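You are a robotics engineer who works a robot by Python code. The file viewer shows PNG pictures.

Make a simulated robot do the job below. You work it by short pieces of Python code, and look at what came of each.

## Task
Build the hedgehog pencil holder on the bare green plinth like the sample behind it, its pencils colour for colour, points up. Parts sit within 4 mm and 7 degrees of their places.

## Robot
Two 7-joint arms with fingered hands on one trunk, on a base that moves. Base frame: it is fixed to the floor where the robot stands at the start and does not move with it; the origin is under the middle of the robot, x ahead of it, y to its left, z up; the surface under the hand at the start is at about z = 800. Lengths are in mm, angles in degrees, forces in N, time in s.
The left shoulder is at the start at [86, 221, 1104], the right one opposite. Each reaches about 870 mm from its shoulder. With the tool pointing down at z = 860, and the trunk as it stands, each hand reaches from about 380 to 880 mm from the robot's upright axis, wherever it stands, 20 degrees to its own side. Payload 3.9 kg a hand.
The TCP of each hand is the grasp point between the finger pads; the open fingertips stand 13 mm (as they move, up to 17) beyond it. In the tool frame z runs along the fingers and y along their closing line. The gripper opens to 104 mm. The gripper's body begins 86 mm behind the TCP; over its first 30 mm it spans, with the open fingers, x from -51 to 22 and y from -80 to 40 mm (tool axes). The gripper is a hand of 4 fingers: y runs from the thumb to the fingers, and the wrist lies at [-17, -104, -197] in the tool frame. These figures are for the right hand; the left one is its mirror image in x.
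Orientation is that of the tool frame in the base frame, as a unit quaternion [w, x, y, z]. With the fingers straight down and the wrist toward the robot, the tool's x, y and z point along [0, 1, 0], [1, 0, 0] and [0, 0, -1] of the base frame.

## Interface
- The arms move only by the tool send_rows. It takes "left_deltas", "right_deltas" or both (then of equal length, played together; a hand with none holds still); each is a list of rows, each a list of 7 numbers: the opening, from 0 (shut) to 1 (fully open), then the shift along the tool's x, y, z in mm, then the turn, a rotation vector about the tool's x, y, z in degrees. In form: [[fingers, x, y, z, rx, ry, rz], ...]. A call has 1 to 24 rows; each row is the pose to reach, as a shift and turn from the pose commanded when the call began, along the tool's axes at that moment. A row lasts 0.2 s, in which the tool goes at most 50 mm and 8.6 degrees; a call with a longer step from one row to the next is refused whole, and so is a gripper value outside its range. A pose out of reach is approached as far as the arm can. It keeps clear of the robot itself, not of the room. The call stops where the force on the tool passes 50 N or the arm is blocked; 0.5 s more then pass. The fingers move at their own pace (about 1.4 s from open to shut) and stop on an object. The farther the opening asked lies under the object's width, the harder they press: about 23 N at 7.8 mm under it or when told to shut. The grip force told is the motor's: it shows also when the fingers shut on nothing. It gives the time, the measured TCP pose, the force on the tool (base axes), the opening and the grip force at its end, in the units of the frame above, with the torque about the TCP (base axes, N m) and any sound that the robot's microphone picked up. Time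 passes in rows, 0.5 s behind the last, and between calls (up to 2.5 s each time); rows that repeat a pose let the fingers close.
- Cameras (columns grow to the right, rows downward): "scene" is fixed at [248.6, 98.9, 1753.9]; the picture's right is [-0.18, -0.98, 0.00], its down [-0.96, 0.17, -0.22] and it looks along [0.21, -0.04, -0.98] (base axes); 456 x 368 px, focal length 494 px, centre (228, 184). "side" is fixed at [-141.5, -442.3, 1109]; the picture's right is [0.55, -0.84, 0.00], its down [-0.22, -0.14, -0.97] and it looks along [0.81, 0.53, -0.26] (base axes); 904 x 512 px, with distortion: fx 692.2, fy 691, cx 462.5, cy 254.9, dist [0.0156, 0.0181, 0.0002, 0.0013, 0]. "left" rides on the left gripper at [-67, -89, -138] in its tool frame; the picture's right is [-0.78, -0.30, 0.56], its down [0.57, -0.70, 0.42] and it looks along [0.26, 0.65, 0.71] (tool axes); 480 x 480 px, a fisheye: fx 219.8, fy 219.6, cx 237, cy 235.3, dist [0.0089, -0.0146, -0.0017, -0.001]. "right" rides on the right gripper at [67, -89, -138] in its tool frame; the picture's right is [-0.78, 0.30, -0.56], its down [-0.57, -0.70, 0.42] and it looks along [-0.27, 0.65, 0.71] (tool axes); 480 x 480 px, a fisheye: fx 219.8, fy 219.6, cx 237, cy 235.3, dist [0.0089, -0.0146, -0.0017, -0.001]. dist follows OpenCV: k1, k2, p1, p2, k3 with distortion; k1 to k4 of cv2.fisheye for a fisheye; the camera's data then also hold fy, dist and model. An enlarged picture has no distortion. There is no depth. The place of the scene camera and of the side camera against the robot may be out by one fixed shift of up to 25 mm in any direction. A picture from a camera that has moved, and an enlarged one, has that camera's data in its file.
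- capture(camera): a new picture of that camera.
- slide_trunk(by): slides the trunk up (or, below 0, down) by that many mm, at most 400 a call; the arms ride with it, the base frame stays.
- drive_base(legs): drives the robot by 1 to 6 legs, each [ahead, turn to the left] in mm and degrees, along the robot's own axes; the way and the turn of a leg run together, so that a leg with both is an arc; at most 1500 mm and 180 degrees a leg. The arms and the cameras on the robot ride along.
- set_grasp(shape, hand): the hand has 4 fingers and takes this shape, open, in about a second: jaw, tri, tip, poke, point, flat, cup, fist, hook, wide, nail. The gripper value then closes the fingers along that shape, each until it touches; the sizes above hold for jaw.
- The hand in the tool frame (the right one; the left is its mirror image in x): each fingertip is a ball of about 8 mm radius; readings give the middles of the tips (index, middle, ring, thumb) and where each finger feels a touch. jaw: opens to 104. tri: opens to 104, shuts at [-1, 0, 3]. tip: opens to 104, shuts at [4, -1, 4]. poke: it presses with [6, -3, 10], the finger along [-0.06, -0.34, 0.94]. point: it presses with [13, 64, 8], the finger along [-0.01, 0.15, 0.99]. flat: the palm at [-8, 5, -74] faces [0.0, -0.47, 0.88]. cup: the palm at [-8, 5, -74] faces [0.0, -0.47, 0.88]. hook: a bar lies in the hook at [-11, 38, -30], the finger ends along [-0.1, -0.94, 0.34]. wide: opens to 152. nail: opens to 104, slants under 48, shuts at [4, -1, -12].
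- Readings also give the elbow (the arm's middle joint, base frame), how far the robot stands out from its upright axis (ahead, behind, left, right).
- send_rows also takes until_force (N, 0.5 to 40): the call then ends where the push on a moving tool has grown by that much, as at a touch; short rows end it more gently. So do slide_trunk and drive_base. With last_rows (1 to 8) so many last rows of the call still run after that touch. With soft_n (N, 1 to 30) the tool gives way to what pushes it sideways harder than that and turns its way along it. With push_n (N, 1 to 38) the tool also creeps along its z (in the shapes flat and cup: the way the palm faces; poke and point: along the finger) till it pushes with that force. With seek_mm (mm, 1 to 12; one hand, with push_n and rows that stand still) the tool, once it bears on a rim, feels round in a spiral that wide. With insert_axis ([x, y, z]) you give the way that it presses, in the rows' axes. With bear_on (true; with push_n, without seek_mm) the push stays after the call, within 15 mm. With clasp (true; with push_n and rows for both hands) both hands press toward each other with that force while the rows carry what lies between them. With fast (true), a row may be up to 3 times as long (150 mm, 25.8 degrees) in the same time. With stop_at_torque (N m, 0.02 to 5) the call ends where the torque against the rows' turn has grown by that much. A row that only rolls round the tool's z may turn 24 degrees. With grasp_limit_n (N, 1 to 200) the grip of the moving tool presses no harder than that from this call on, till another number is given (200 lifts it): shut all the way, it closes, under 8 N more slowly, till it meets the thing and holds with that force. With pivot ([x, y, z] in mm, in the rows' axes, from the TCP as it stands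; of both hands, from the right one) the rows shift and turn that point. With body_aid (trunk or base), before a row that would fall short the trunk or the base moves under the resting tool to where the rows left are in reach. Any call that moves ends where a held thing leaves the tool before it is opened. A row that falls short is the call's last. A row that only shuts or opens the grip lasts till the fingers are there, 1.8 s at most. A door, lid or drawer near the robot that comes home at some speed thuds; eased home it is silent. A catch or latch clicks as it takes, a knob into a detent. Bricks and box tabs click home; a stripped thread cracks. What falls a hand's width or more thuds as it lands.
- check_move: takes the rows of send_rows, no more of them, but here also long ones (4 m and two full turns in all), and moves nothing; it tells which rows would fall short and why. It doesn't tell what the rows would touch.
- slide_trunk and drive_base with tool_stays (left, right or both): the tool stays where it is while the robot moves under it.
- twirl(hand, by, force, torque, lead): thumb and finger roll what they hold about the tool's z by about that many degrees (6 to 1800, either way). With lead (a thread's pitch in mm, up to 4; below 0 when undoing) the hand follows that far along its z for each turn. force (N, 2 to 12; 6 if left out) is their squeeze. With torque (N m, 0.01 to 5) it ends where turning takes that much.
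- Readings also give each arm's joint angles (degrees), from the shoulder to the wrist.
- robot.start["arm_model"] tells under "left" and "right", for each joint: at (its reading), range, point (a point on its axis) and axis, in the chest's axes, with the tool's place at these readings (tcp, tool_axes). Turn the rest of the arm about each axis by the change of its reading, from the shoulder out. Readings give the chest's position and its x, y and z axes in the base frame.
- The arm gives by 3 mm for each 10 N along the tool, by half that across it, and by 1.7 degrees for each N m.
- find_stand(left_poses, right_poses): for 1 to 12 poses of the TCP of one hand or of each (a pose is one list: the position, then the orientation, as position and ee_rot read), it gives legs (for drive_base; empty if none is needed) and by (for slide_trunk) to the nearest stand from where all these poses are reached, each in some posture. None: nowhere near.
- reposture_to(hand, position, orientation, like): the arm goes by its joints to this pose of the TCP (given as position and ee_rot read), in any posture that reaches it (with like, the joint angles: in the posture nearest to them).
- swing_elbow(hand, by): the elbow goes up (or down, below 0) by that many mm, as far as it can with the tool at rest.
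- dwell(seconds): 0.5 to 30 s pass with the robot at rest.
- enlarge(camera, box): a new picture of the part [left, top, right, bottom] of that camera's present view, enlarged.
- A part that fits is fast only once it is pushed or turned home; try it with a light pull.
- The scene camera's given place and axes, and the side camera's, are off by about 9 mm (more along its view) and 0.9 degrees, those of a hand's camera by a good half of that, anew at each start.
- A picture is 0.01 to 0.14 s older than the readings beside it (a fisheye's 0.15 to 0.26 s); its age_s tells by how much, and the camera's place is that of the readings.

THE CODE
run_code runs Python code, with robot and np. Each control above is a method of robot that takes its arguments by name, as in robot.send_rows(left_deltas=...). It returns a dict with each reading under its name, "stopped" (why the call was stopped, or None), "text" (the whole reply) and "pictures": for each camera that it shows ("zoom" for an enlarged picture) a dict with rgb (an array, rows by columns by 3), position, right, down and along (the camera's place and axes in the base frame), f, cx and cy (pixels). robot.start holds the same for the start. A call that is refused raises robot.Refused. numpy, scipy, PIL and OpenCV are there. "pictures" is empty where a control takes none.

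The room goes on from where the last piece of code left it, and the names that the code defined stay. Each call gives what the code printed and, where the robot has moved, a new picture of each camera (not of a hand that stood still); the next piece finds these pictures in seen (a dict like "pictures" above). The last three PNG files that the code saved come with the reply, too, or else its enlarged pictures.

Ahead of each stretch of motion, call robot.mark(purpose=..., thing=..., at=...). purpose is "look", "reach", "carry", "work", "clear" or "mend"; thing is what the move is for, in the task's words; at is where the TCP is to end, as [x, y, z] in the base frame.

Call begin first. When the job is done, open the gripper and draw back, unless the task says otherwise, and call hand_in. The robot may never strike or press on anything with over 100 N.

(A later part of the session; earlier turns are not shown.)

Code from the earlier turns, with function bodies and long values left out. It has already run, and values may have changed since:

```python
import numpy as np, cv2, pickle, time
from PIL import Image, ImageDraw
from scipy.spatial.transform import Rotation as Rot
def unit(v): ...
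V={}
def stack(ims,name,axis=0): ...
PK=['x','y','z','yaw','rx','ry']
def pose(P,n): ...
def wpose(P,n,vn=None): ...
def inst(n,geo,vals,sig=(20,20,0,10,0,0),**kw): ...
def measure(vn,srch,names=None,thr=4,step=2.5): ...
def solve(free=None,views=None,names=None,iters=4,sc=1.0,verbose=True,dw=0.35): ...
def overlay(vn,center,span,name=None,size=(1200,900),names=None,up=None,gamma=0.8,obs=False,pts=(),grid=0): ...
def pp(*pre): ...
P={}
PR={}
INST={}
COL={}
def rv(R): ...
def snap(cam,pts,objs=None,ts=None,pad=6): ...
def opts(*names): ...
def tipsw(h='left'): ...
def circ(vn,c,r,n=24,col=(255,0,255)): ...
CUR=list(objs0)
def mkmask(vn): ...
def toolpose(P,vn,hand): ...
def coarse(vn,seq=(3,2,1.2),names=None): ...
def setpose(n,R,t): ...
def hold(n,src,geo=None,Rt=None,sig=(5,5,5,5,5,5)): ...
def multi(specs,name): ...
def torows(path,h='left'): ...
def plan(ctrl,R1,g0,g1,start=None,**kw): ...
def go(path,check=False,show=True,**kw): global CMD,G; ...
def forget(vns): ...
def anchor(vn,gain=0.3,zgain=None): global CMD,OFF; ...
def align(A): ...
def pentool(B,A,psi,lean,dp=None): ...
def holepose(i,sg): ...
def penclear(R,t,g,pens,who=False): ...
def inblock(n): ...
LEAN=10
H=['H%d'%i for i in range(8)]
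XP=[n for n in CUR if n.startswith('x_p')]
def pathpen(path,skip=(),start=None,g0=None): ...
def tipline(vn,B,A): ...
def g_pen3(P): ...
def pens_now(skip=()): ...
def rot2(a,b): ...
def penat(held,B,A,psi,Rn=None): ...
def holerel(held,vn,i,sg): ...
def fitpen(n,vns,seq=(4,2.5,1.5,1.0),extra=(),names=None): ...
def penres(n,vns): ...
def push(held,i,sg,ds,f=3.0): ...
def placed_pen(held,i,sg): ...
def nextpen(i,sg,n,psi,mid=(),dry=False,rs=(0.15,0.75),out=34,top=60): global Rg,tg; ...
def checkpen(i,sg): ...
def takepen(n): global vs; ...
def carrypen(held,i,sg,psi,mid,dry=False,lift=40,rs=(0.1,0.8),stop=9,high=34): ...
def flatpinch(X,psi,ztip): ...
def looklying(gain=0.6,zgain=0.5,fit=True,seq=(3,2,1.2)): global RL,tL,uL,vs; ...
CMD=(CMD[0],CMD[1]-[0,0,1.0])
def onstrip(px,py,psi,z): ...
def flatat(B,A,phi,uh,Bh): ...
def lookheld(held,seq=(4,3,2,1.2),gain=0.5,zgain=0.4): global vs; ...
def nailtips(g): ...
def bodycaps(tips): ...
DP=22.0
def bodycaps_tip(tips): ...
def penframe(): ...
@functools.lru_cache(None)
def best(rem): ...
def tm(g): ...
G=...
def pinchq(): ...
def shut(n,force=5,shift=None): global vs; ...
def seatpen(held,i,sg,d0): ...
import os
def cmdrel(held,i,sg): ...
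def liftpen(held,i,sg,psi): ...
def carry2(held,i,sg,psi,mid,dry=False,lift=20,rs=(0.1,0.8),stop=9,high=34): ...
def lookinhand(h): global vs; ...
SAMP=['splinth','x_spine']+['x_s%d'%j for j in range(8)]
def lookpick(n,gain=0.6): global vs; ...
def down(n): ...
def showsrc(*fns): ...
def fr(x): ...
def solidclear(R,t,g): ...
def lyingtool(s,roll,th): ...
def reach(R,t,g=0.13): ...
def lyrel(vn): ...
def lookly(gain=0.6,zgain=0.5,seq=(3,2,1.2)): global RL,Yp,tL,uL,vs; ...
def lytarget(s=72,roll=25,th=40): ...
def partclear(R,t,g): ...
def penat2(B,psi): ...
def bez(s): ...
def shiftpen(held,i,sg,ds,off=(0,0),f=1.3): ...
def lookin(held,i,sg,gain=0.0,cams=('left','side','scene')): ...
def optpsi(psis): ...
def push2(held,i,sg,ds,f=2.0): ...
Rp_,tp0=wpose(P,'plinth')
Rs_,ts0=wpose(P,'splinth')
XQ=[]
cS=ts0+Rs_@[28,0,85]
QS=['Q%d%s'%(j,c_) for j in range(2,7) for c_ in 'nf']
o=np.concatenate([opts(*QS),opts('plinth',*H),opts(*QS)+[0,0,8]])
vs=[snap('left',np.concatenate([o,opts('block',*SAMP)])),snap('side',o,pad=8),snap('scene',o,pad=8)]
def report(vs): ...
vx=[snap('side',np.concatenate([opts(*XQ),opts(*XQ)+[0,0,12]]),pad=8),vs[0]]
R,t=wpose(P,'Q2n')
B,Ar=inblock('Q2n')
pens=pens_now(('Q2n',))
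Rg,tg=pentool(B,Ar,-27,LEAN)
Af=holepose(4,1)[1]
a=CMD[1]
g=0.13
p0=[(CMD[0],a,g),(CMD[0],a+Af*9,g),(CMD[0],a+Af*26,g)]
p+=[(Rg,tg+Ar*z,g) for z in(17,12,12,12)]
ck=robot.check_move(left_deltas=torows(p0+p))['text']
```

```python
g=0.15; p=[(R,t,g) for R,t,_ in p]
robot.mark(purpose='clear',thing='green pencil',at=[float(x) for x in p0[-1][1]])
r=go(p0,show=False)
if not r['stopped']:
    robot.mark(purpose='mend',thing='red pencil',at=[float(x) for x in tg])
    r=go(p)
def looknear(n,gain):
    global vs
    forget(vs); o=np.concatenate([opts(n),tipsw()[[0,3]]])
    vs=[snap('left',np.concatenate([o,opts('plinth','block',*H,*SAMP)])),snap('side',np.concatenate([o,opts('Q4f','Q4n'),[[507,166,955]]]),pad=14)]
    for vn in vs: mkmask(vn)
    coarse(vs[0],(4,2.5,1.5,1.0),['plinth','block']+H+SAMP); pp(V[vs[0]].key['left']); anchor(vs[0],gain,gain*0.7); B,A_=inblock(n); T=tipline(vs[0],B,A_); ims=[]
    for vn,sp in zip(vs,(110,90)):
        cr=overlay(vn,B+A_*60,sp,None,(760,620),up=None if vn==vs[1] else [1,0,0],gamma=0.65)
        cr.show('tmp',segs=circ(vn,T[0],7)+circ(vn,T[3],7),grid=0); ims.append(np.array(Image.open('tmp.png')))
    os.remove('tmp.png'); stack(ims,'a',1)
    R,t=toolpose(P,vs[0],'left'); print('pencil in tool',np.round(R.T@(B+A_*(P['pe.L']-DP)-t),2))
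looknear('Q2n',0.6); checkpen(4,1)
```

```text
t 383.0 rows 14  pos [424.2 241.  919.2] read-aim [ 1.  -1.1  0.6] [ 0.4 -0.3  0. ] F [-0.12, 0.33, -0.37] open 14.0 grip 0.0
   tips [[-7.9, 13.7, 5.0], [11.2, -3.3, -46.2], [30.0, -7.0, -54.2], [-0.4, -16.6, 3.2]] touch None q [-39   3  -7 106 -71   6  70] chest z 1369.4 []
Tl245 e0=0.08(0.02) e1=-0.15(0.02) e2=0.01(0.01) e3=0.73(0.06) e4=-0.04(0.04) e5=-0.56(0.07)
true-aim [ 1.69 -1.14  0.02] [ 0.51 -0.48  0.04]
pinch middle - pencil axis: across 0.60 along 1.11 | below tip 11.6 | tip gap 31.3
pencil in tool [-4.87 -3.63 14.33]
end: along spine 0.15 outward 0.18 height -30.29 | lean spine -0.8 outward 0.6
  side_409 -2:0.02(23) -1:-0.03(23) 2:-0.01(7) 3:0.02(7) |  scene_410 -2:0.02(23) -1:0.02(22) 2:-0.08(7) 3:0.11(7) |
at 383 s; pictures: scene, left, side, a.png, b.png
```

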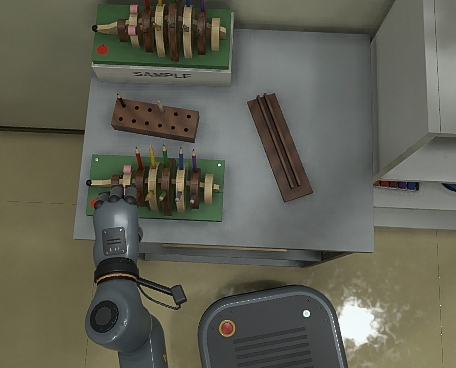

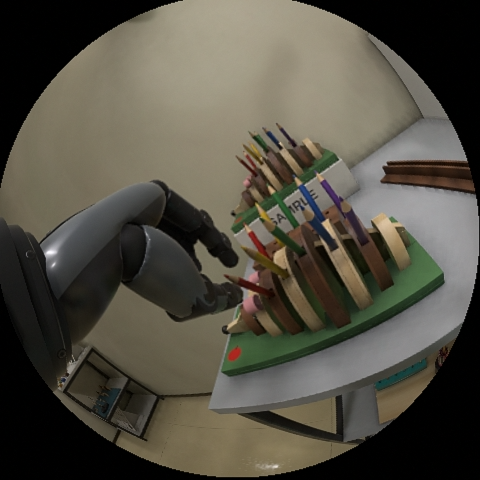

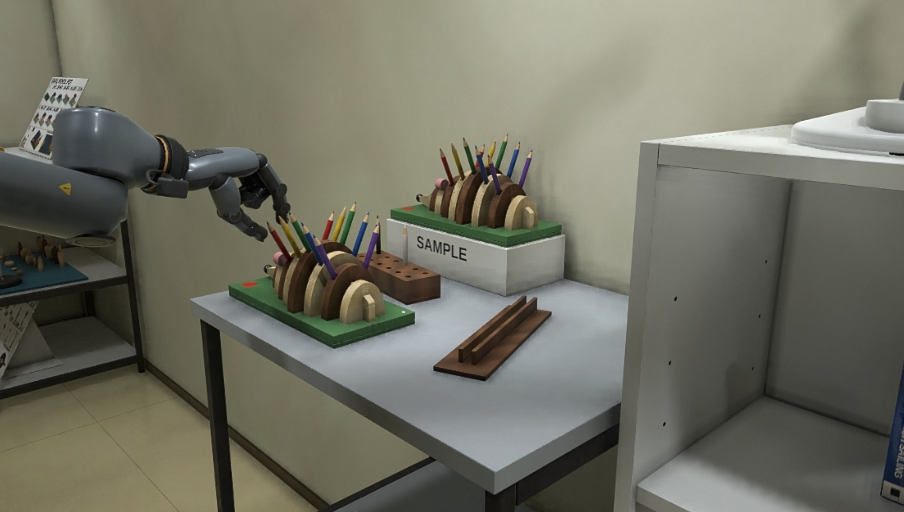

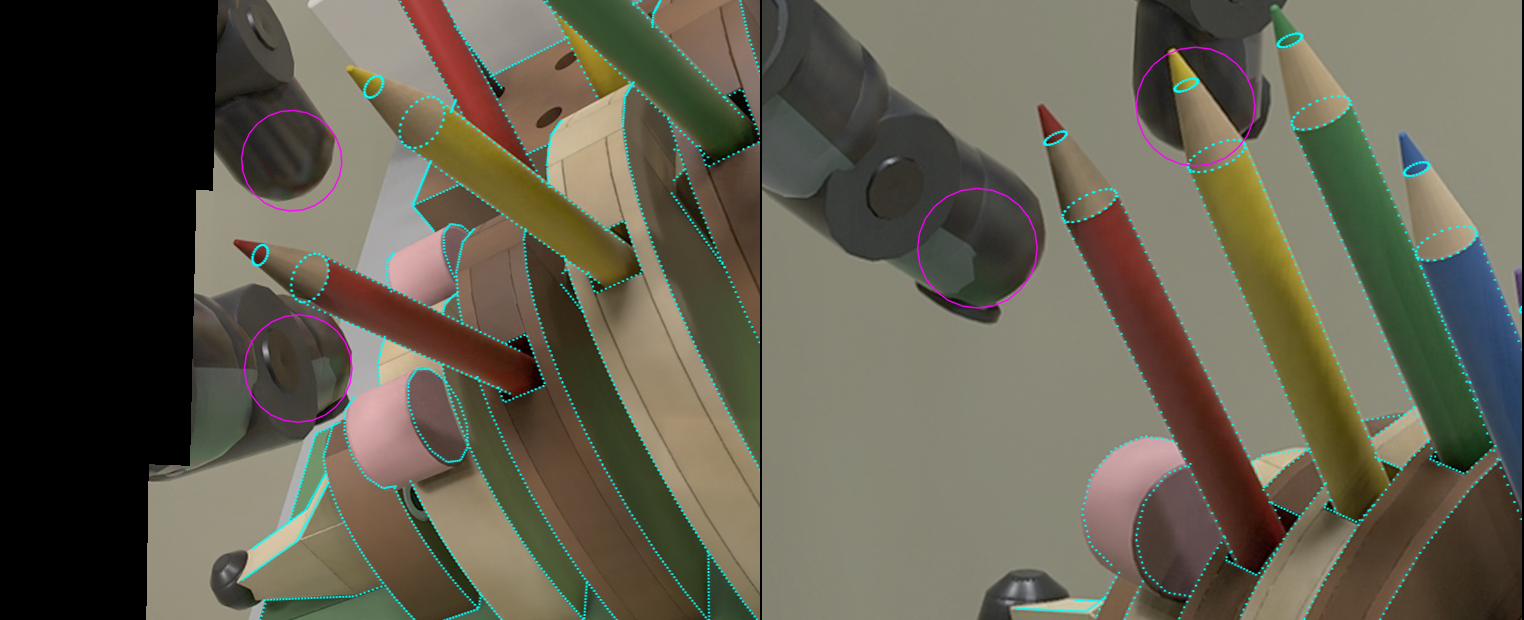

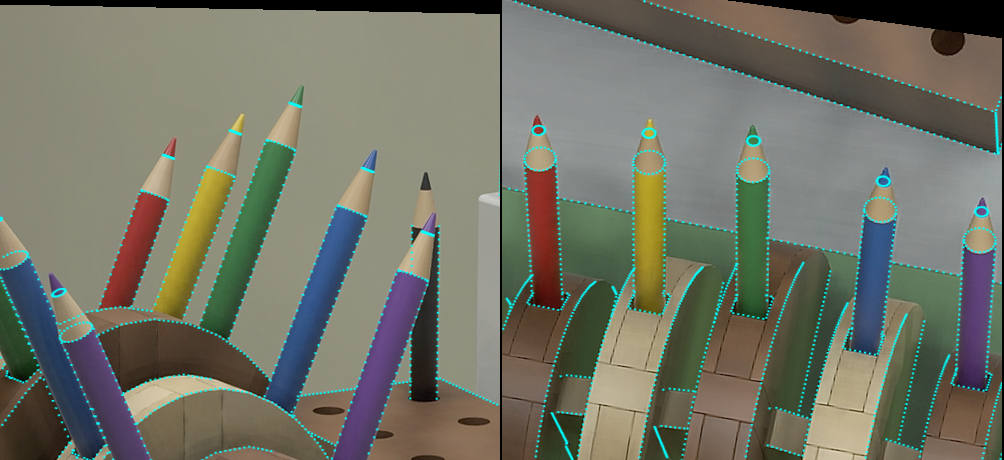

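```python
r=go([(Rg,tg+Ar*z,G) for z in(7.5,2.5,0,0)]+[(Rg,tg,0.0)]*3,grasp_limit_n=5); pinchq()
i,sg=2,-1; C,A=holepose(i,sg); held='hQ2n'
R0,t0=CMD[:2]; R,t=wpose(P,'Q2n'); hold(held,'Q2n',geo=g_pen3,sig=(2,2,2,0,2,2)); setpose(held,align(R0.T@R[:,2]),R0.T@(t-t0))
e=lookin(held,i,sg,gain=0.6,cams=('left','side')); cmdrel(held,i,sg)
```

```text
t 385.5 rows 7  pos [428.  240.5 907.8] read-aim [-0.4  0.1 -0.1] [0.1 0.2 0.1] F [0.07, 0.21, 0.39] open 1.1 grip 5.0
   tips [[-7.2, 7.5, 3.9], [10.8, -2.3, -53.2], [30.6, -7.0, -60.7], [1.0, -9.8, 3.1]] touch [[-4.7, 2.1, 3.9], None, None, [-3.0, -4.5, 2.9]] q [-38   2  -6 104 -71   6  69] chest z 1369.4 []
touch angles toward +x: index -1 thumb -12 mean -6 | gap 19.2
hQ2n x=-13.21(0.96) y=-8.82(0.86) z=69.02(0.44) yaw=76.32(0.00) rx=-6.33(0.78) ry=171.55(0.91)
Tl247 e0=0.01(0.03) e1=0.16(0.12) e2=-0.02(0.03) e3=1.25(0.15) e4=-0.79(0.05) e5=-0.69(0.08)
true-aim [ 0.86 -0.69 -0.81] [0.1  0.36 0.07]
end: along spine 1.14 outward -0.23 height -27.03 | lean spine -2.2 outward 2.0
  left_411 -2:0.08(14) -1:-0.09(20) 2:-0.01(5) 3:0.10(8) |  side_412 -2:0.09(17) -1:0.13(17) 2:-0.06(8) 3:0.04(8) |
slid up in pinch 1.35, end moved sideways 0.72
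cmd end: spine 0.97 outward -0.18 height -26.56 | lean -2.2 2.1
read end: spine 0.60 outward 0.55 height -25.82 | lean -2.2 2.2
at 386 s; pictures: scene, left, side, a.png
```

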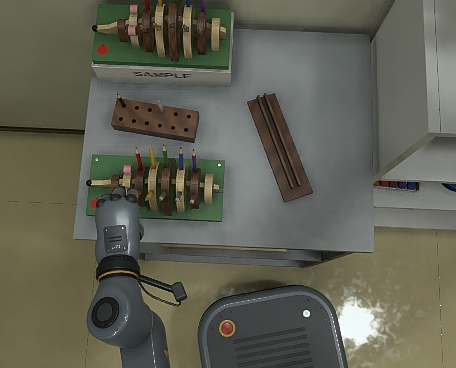

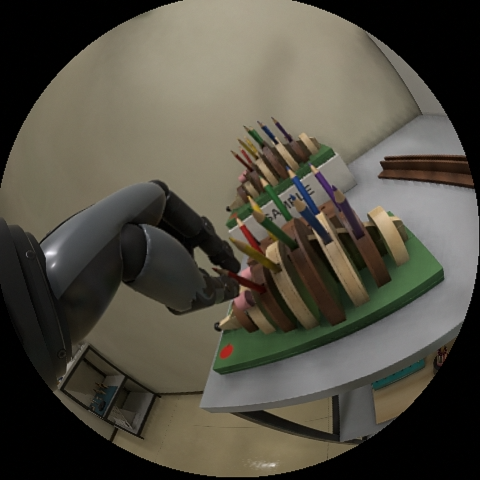

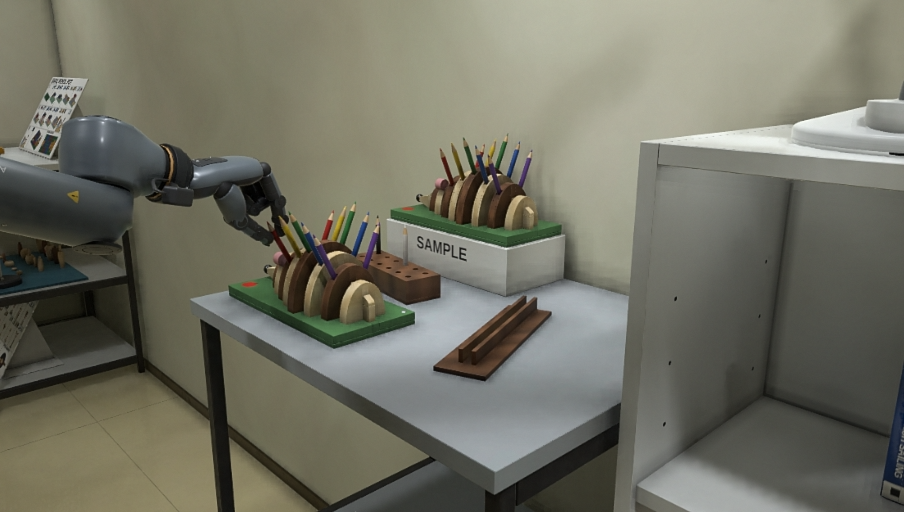

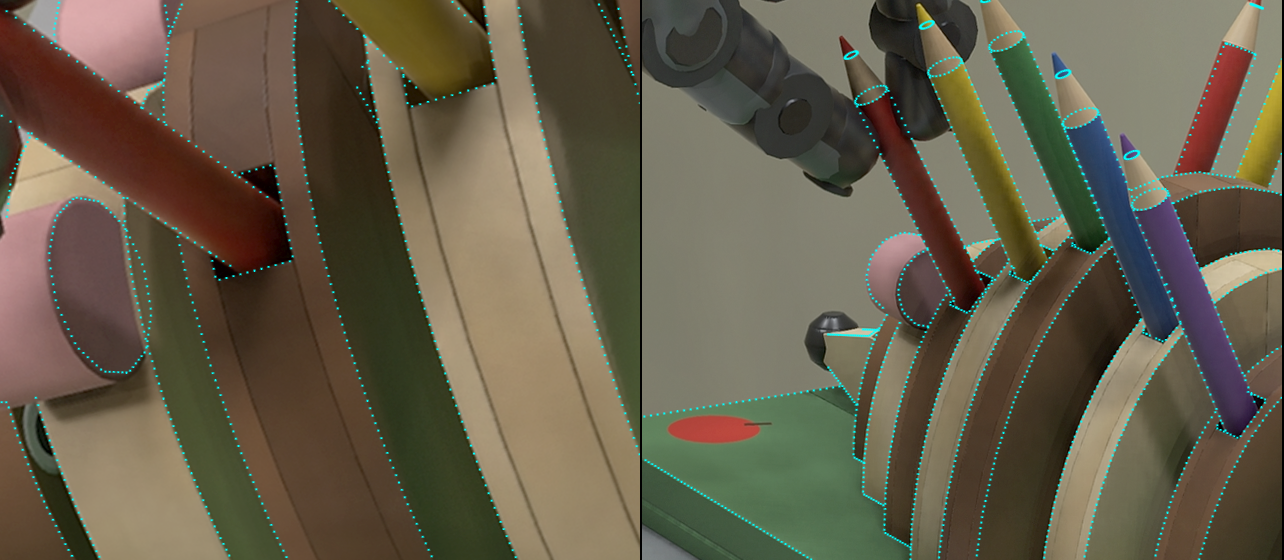

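```python
Rh,th=pose(P,held); R0=CMD[0]; B0=CMD[1]+R0@th
ex_=wpose(P,'SP')[0][:,0]; ex_=unit(ex_-A*(ex_@A)); ey=np.cross(A,ex_)*sg
R1,_=penat(held,C,A,0,Rn=R0); w=rv(R1@R0.T); p=[]
for f_,d in zip((0.2,0.7,1,1,1,1),(-25.2,-24.5,-24.6,-25.8,-26.2,-26.2)):
    R=Rot.from_rotvec(w*f_).as_matrix()@R0; e0=B0-C; e0=e0-A*(e0@A); p.append((R,C+A*d+e0*(1-f_)+ey*0.5*f_-R@th,G))
pathpen(p); r=go(p,until_force=2.5)
e=lookin(held,i,sg,gain=0.3,cams=('left','side'))
```

```text
hand to pencils (10.6, 'index', 2)
t 387.0 rows 6  pos [429.3 237.4 909.4] read-aim [-1.   0.1  0.7] [-0.4 -0.4  0.2] F [-0.5, 0.1, -0.4] open 0.8 grip 5.3
   tips [[-7.2, 7.5, 3.9], [11.4, -2.3, -54.8], [30.0, -5.7, -63.2], [1.0, -9.8, 3.1]] touch [[-4.7, 2.1, 4.3], None, None, [-1.8, -3.8, 3.0]] q [-37   8 -11 105 -72  -2  72] chest z 1369.4 []
hQ2n x=-13.45(1.01) y=-9.96(0.93) z=70.14(0.59) yaw=76.32(0.00) rx=-6.77(0.87) ry=170.24(1.04)
Tl249 e0=0.02(0.03) e1=0.23(0.11) e2=-0.16(0.03) e3=1.10(0.14) e4=0.15(0.05) e5=0.04(0.08)
true-aim [0.15 0.26 0.77] [-0.34 -0.19  0.04]
end: along spine 0.15 outward 0.81 height -26.86 | lean spine -1.0 outward -0.7
  left_413 -2:-0.06(12) -1:-0.24(18) 2:0.21(5) 3:0.33(8) |  side_414 -2:0.28(18) -1:0.33(16) 2:-0.48(6) 3:-0.43(7) |
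slid up in pinch -1.27, end moved sideways 0.99
at 387 s; pictures: scene, side, a.png
```

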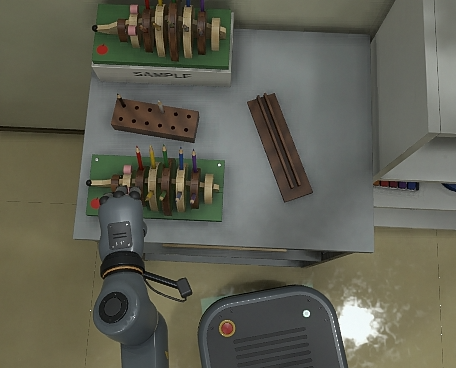

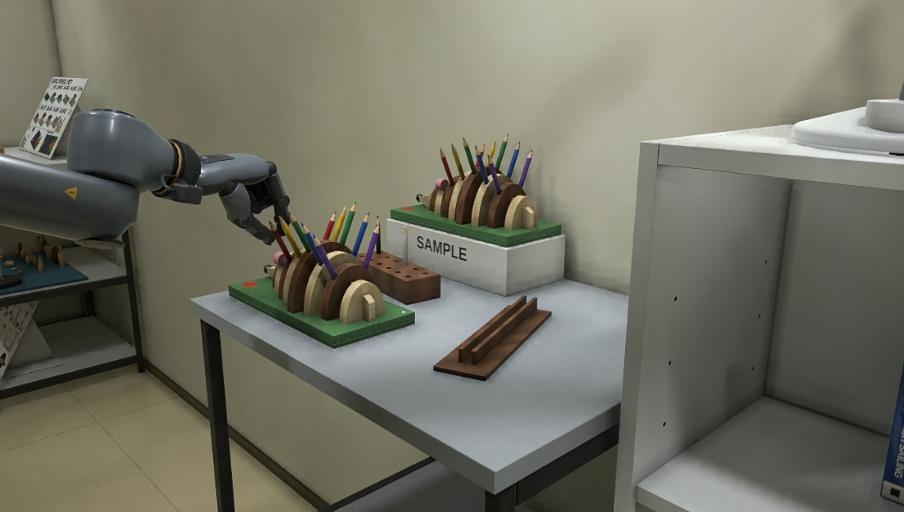

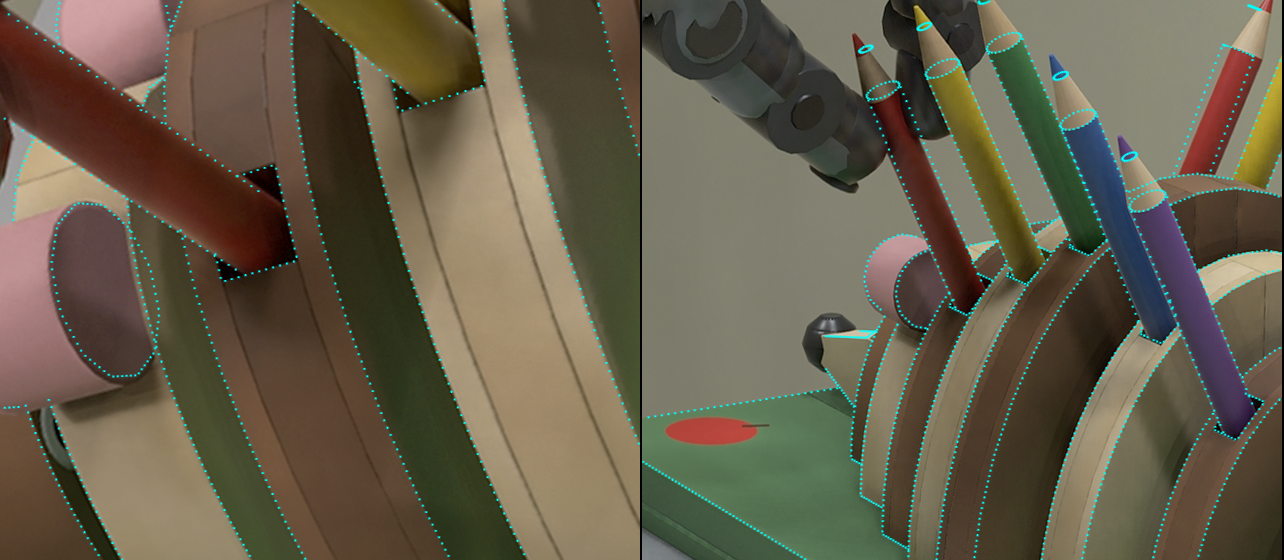

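```python
Rh,th=pose(P,held); Rr,tr_=CMD[0]@Rh,CMD[1]+CMD[0]@th; CUR.remove(held); CUR.append('Q2n'); setpose('Q2n',align(Rr[:,2]),tr_)
a=CMD[1]; g=0.14
p0=[(CMD[0],a,g),(CMD[0],a+A*9,g),(CMD[0],a+A*26,g)]
Rf=Rot.from_rotvec([0,np.radians(18),0]).as_matrix()@CMD[0]; tf=np.array([400,320,1040.])
p=plan([a+A*62,[398,275,1005],tf],Rf,g,1.0,start=(CMD[0],a+A*26),rs=(0.2,0.95),vmax=34,wmax=8.4)
n_=len(p); p=[(R,t,float(np.interp(j,[0,1,n_-1],[g,0.2,0.9]))) for j,(R,t,_) in enumerate(p)]+[(Rf,tf,1.0)]*2
m0=pathpen(p0,('Q2n',),g0=g); m1=pathpen(p[1:],start=p[0][:2],g0=g); pathpen(p[:1],start=p0[-1][:2],g0=g); sc_=[solidclear(*q)[0] for q in p0+p]; print(sc_)
ck=robot.check_move(left_deltas=torows(p0+p))['text']; print(len(p0+p),ck[:200]); print([np.round(x[1]).astype(int).tolist()+[round(x[2],2)] for x in p0+p])
if m0>5 and m1>10 and min(sc_)>15 and ck.startswith('every'):
    robot.mark(purpose='clear',thing='red pencil',at=[float(x) for x in tf])
    r=go(p0,show=False)
    if not r['stopped']: r=go(p)
```

```text
hand to pencils (14.4, 'indextip', 2)
hand to pencils (20.6, 'thumbtip', 0)
hand to pencils (8.3, 'thumbtip', 0)
[25.3, 33.3, 49.2, 63.3, 91.6, 120.8, 145.9, 162.6, 172.7, 173.8, 173.8]
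11 every row is in reach
left fingertips at the last pose, as now bent (base frame): [[406.0, 313.0, 1037.0], [384.0, 329.0, 1094.0], [381.0, 348.0, 1102.0], [389.0, 322.0, 1035.0]]
[[430, 237, 909, 0.14], [427, 238, 917, 0.14], [420, 240, 933, 0.14], [415, 242, 946, 0.14], [407, 254, 971, 0.2], [402, 272, 996, 0.38], [400, 294, 1018, 0.55], [400, 311, 1033, 0.72], [400, 320, 1040, 0.9], [400, 320, 1040, 1.0], [400, 320, 1040, 1.0]]
t 395.4 rows 8  pos [ 399.4  321.  1038.1] read-aim [-0.6  1.  -1.9] [-0.   0.1  0. ] F [0.42, 0.1, -0.03] open 96.7 grip 0.0
   tips [[-12.2, 58.1, 2.9], [11.8, -3.9, -45.9], [30.3, -7.0, -53.6], [0.3, -60.3, 0.8]] touch None q [-44  71  -6 139  -5 -38  66] chest z 1367.5 []
at 396 s; pictures: scene, left, side
```

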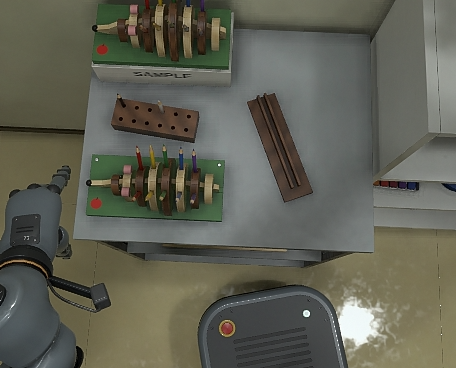

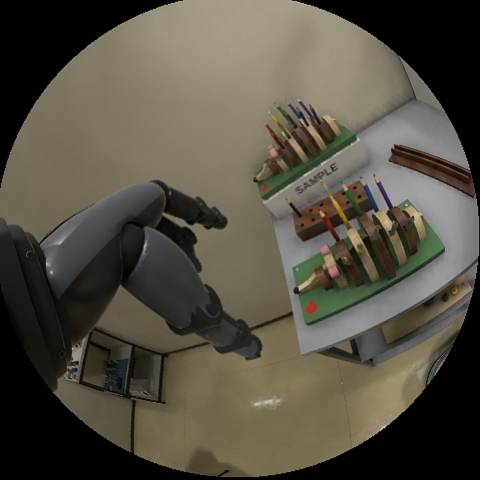

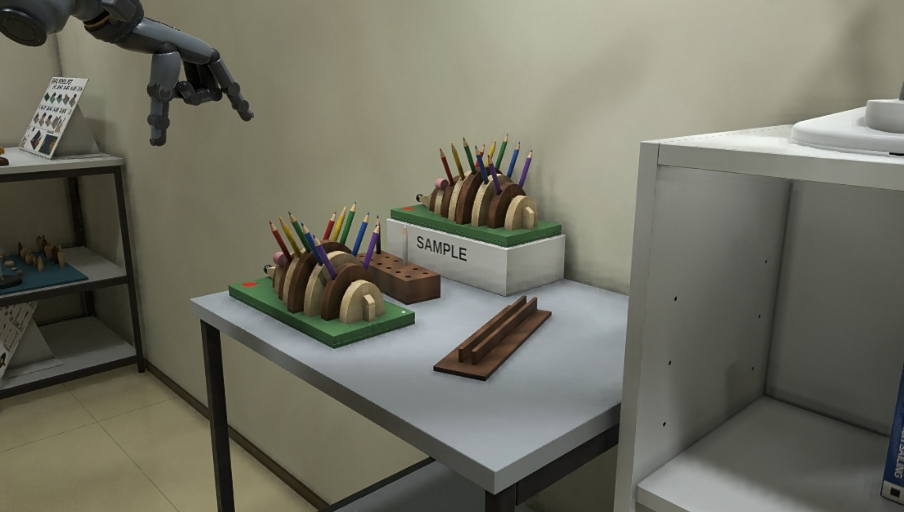

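```python
print(r['text'][-600:])
forget(vs); o=np.concatenate([opts(*QS),opts('plinth','SP',*H),opts(*QS)+[0,0,10]]); ox=np.concatenate([opts(*XQ),opts(*SAMP),opts(*XQ)+[0,0,10]])
vs=[snap('left',np.concatenate([o,ox,opts('block')])),snap('side',np.concatenate([o,ox]),pad=8),snap('scene',np.concatenate([o,opts('block')]),pad=8)]
for vn in vs: mkmask(vn)
coarse(vs[0],(4,2.5,1.5,1.0),['plinth','block']+H+SAMP)
for n in ['SP']+H:
    for k,s in zip(PK,(1,1,1,1.5,1.5,1.5)): PR[n+'.'+k]=(P[n+'.'+k],s)
for s in(2,1.0):
    for vn in vs: measure(vn,s,['SP']+H)
    solve(free=lambda k:k.split('.')[0] in ['SP']+H,views=vs,names=['SP']+H,iters=2,sc=s*1.5,verbose=False)
for n,m in zip(['SP']+H,['x_spine']+['x_s%d'%j for j in range(8)]):
    R,t=wpose(P,n); Rx,tx=wpose(P,m); d=Rp_.T@(t-tp0)-Rs_.T@(tx-ts0); an=np.degrees(np.linalg.norm(rv((Rp_.T@R)@(Rs_.T@Rx).T))); print(n,np.round(d,1),'%.1f deg'%min(an,180-an),'(turned round)' if an>90 else '')
report(vs)
cH=tp0+Rp_@[5,0,60]; cS=ts0+Rs_@[5,0,60]
def plain(vn,c_,span,size,up=None):
    cr=V[vn].crop(c_,span,size,up); return np.clip((cr.img/255.)**0.7*255,0,255).astype(np.uint8)
stack([plain(vs[1],cH,270,(950,700)),plain(vs[1],cS,270,(950,700))],'a',1)
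stack([plain(vs[0],cH,300,(950,700),[0,0,1]),plain(vs[0],cS,300,(950,700),[0,0,1])],'b',1)
```

```text
]
right_wrist_torque: [0.0, -0.01, -0.01]
right_opening: 103.5
right_gripper_force: 0.1
right_shape: jaw
right_fingertips: [[11.9, 58.4, 3.4], [-10.8, 59.9, 3.2], [-35.1, 59.9, 0.1], [0.4, -59.6, 0.6]]
right_joint angles: [88.9, 83.3, -71.4, 124.6, 75.0, -72.6, 66.3]
right_elbow: [233.7, -456.0, 1469.0]
left joints allow a turn about the tool's z of: [170.0, -110.0]
trunk travel left (down, up): [-821.0, 119.0]
robot x, y, heading: [0.9, 2.1, 0.0]
stands out: [652.0, 235.0, 566.0, 528.0]
chest position: [-0.0, -0.4, 1367.5]
chest axes: [[1.0, 0.0, -0.0001], [0.0, 1.0, 0.0], [0.0001, 0.0, 1.0]]
SP [-0.1 -0.1 -0.2] 0.3 deg 
H0 [-0.  -0.3 -0.2] 0.3 deg 
H1 [-0.2 -0.4 -0.3] 0.2 deg 
H2 [-0.1 -0.3 -0.3] 0.6 deg 
H3 [-0.1 -0.1 -0.4] 0.2 deg 
H4 [-0.1  0.2 -0.3] 0.1 deg 
H5 [-0.1  0.2 -0.3] 0.1 deg 
H6 [-0.1  0.2 -0.3] 0.1 deg 
H7 [-0.2  0.1 -0.4] 0.1 deg 
Q2n red off the sample: end 1.0 middle 1.3 point 1.7 mm, 0.7 deg
Q2f red off the sample: end 0.7 middle 2.0 point 3.6 mm, 2.1 deg
Q3n yellow off the sample: end 1.0 middle 1.2 point 1.5 mm, 0.6 deg
Q3f yellow off the sample: end 0.9 middle 1.7 point 2.4 mm, 1.0 deg
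Q4n green off the sample: end 0.7 middle 1.6 point 2.7 mm, 1.4 deg
Q4f green off the sample: end 0.8 middle 1.1 point 1.9 mm, 1.2 deg
Q5n blue off the sample: end 1.4 middle 1.5 point 1.7 mm, 0.6 deg
Q5f blue off the sample: end 0.7 middle 1.3 point 2.5 mm, 1.7 deg
Q6n purple off the sample: end 0.7 middle 1.3 point 2.1 mm, 1.2 deg
Q6f purple off the sample: end 0.8 middle 1.1 point 1.8 mm, 1.2 deg
at 405 s; pictures: a.png, b.png
```

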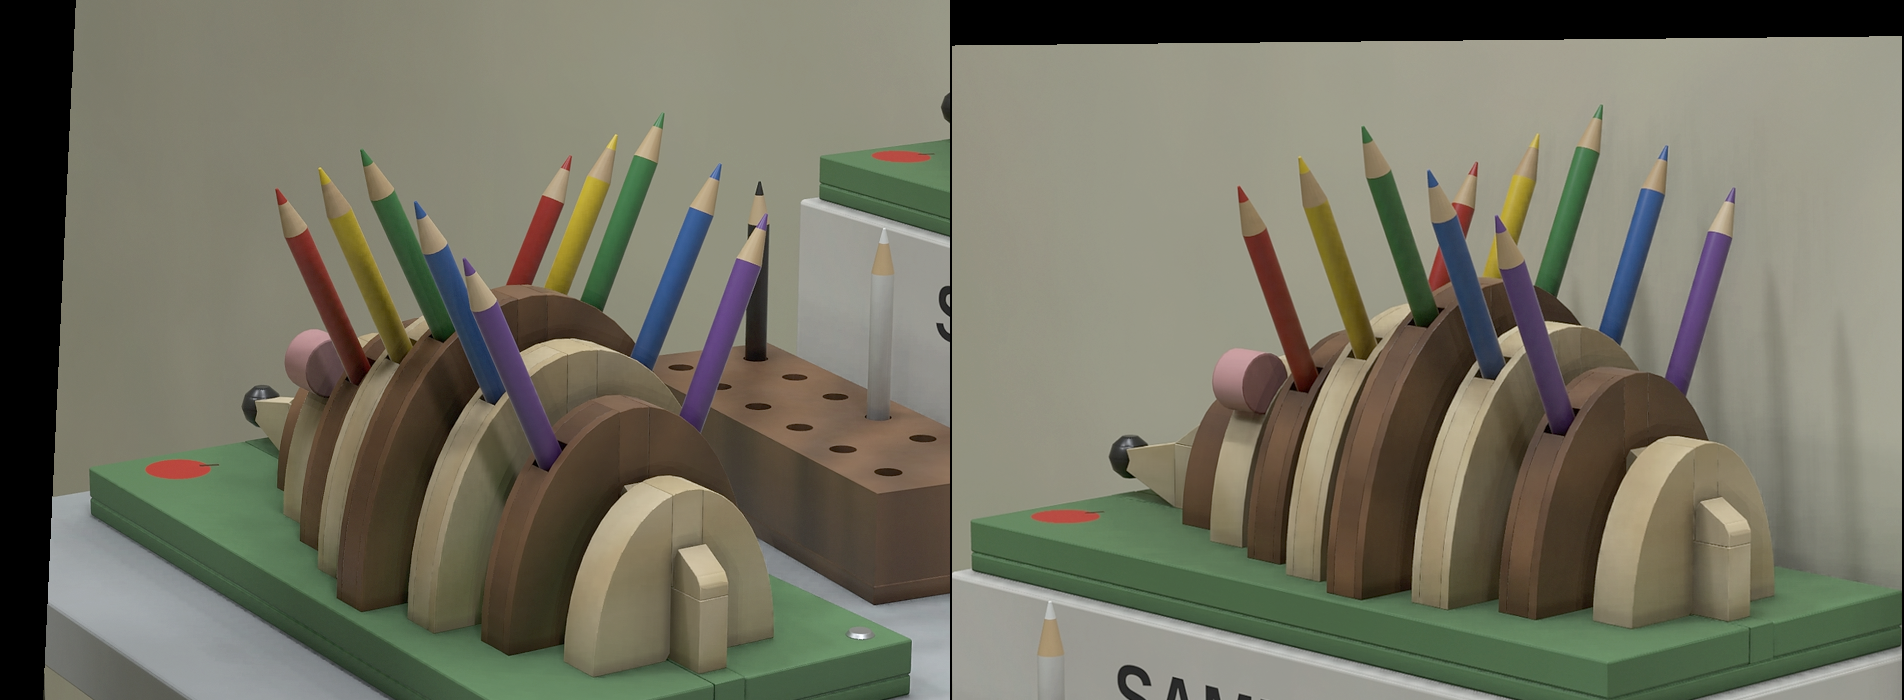

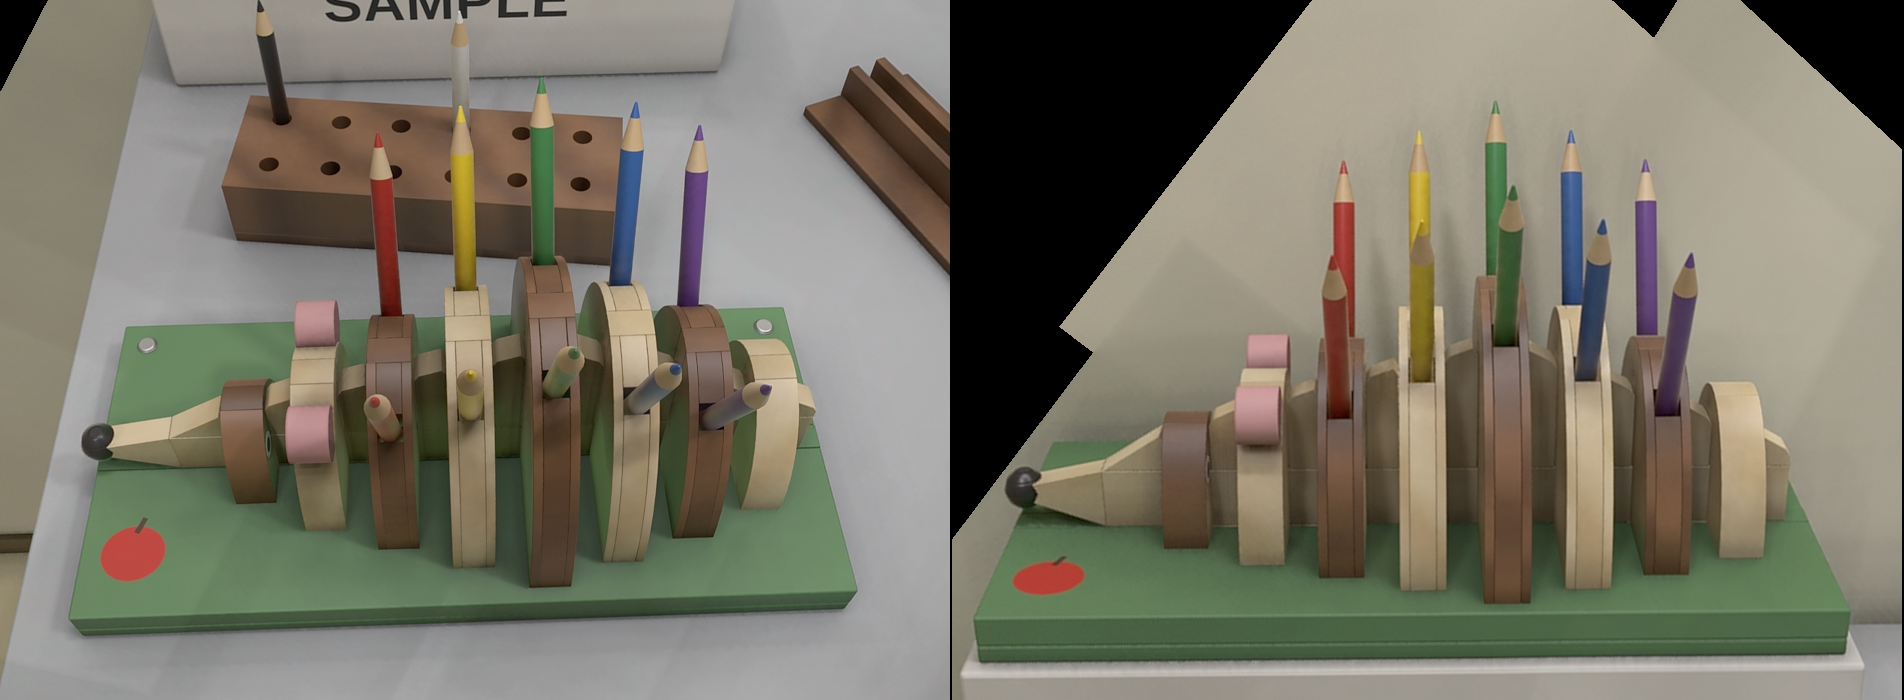

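```python
a1=robot.capture(camera='side')['pictures']['side']['rgb']; a2=robot.capture(camera='scene')['pictures']['scene']['rgb']
forget(vs[1:]); vs=vs[:1]+[snap('side',o,pad=8),snap('scene',o,pad=8)]
for vn in vs[1:]: mkmask(vn)
report(vs[1:])
stack([a1,cv2.resize(a2,(634,512))],'a',1)
```

```text
Q2n red off the sample: end 0.8 middle 1.2 point 1.9 mm, 0.9 deg
Q2f red off the sample: end 0.7 middle 2.0 point 3.6 mm, 2.2 deg
Q3n yellow off the sample: end 1.0 middle 1.2 point 1.6 mm, 0.7 deg
Q3f yellow off the sample: end 0.9 middle 1.6 point 2.4 mm, 1.0 deg
Q4n green off the sample: end 0.5 middle 1.5 point 2.7 mm, 1.6 deg
Q4f green off the sample: end 0.8 middle 1.0 point 1.8 mm, 1.2 deg
Q5n blue off the sample: end 1.1 middle 1.5 point 1.9 mm, 0.7 deg
Q5f blue off the sample: end 0.8 middle 1.3 point 2.6 mm, 1.9 deg
Q6n purple off the sample: end 0.7 middle 1.3 point 2.3 mm, 1.3 deg
Q6f purple off the sample: end 0.8 middle 1.0 point 1.7 mm, 1.1 deg
at 410 s; pictures: a.png
```

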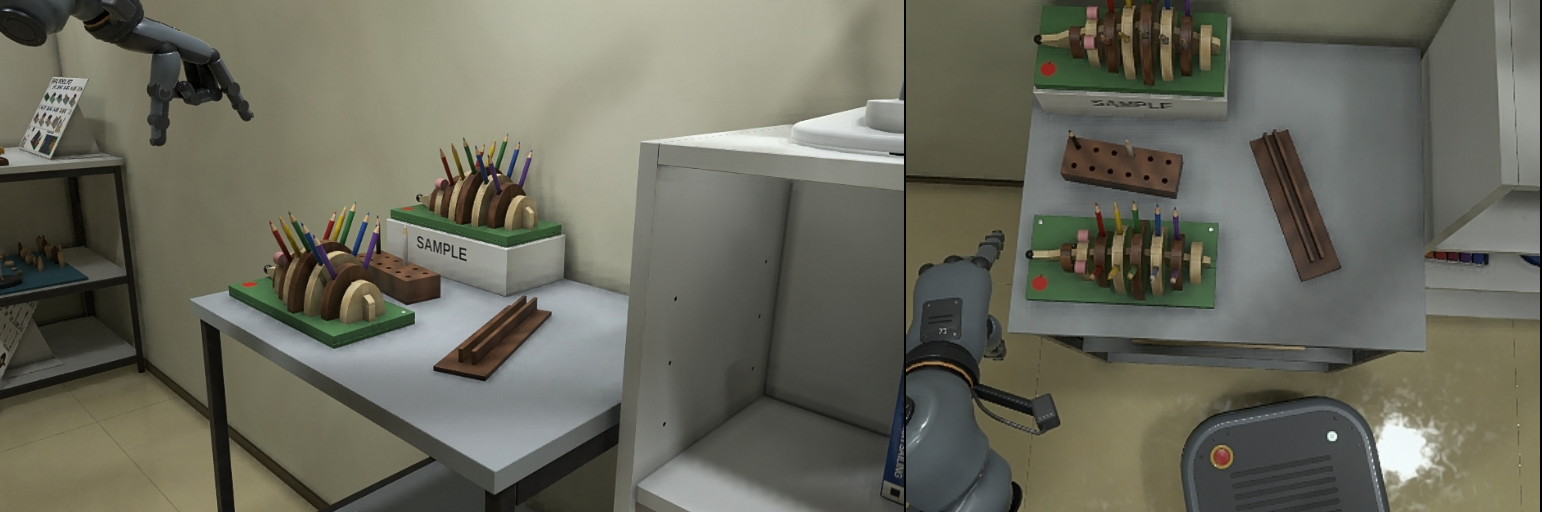

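Request:
hand_in()

```text
Handed in.
```

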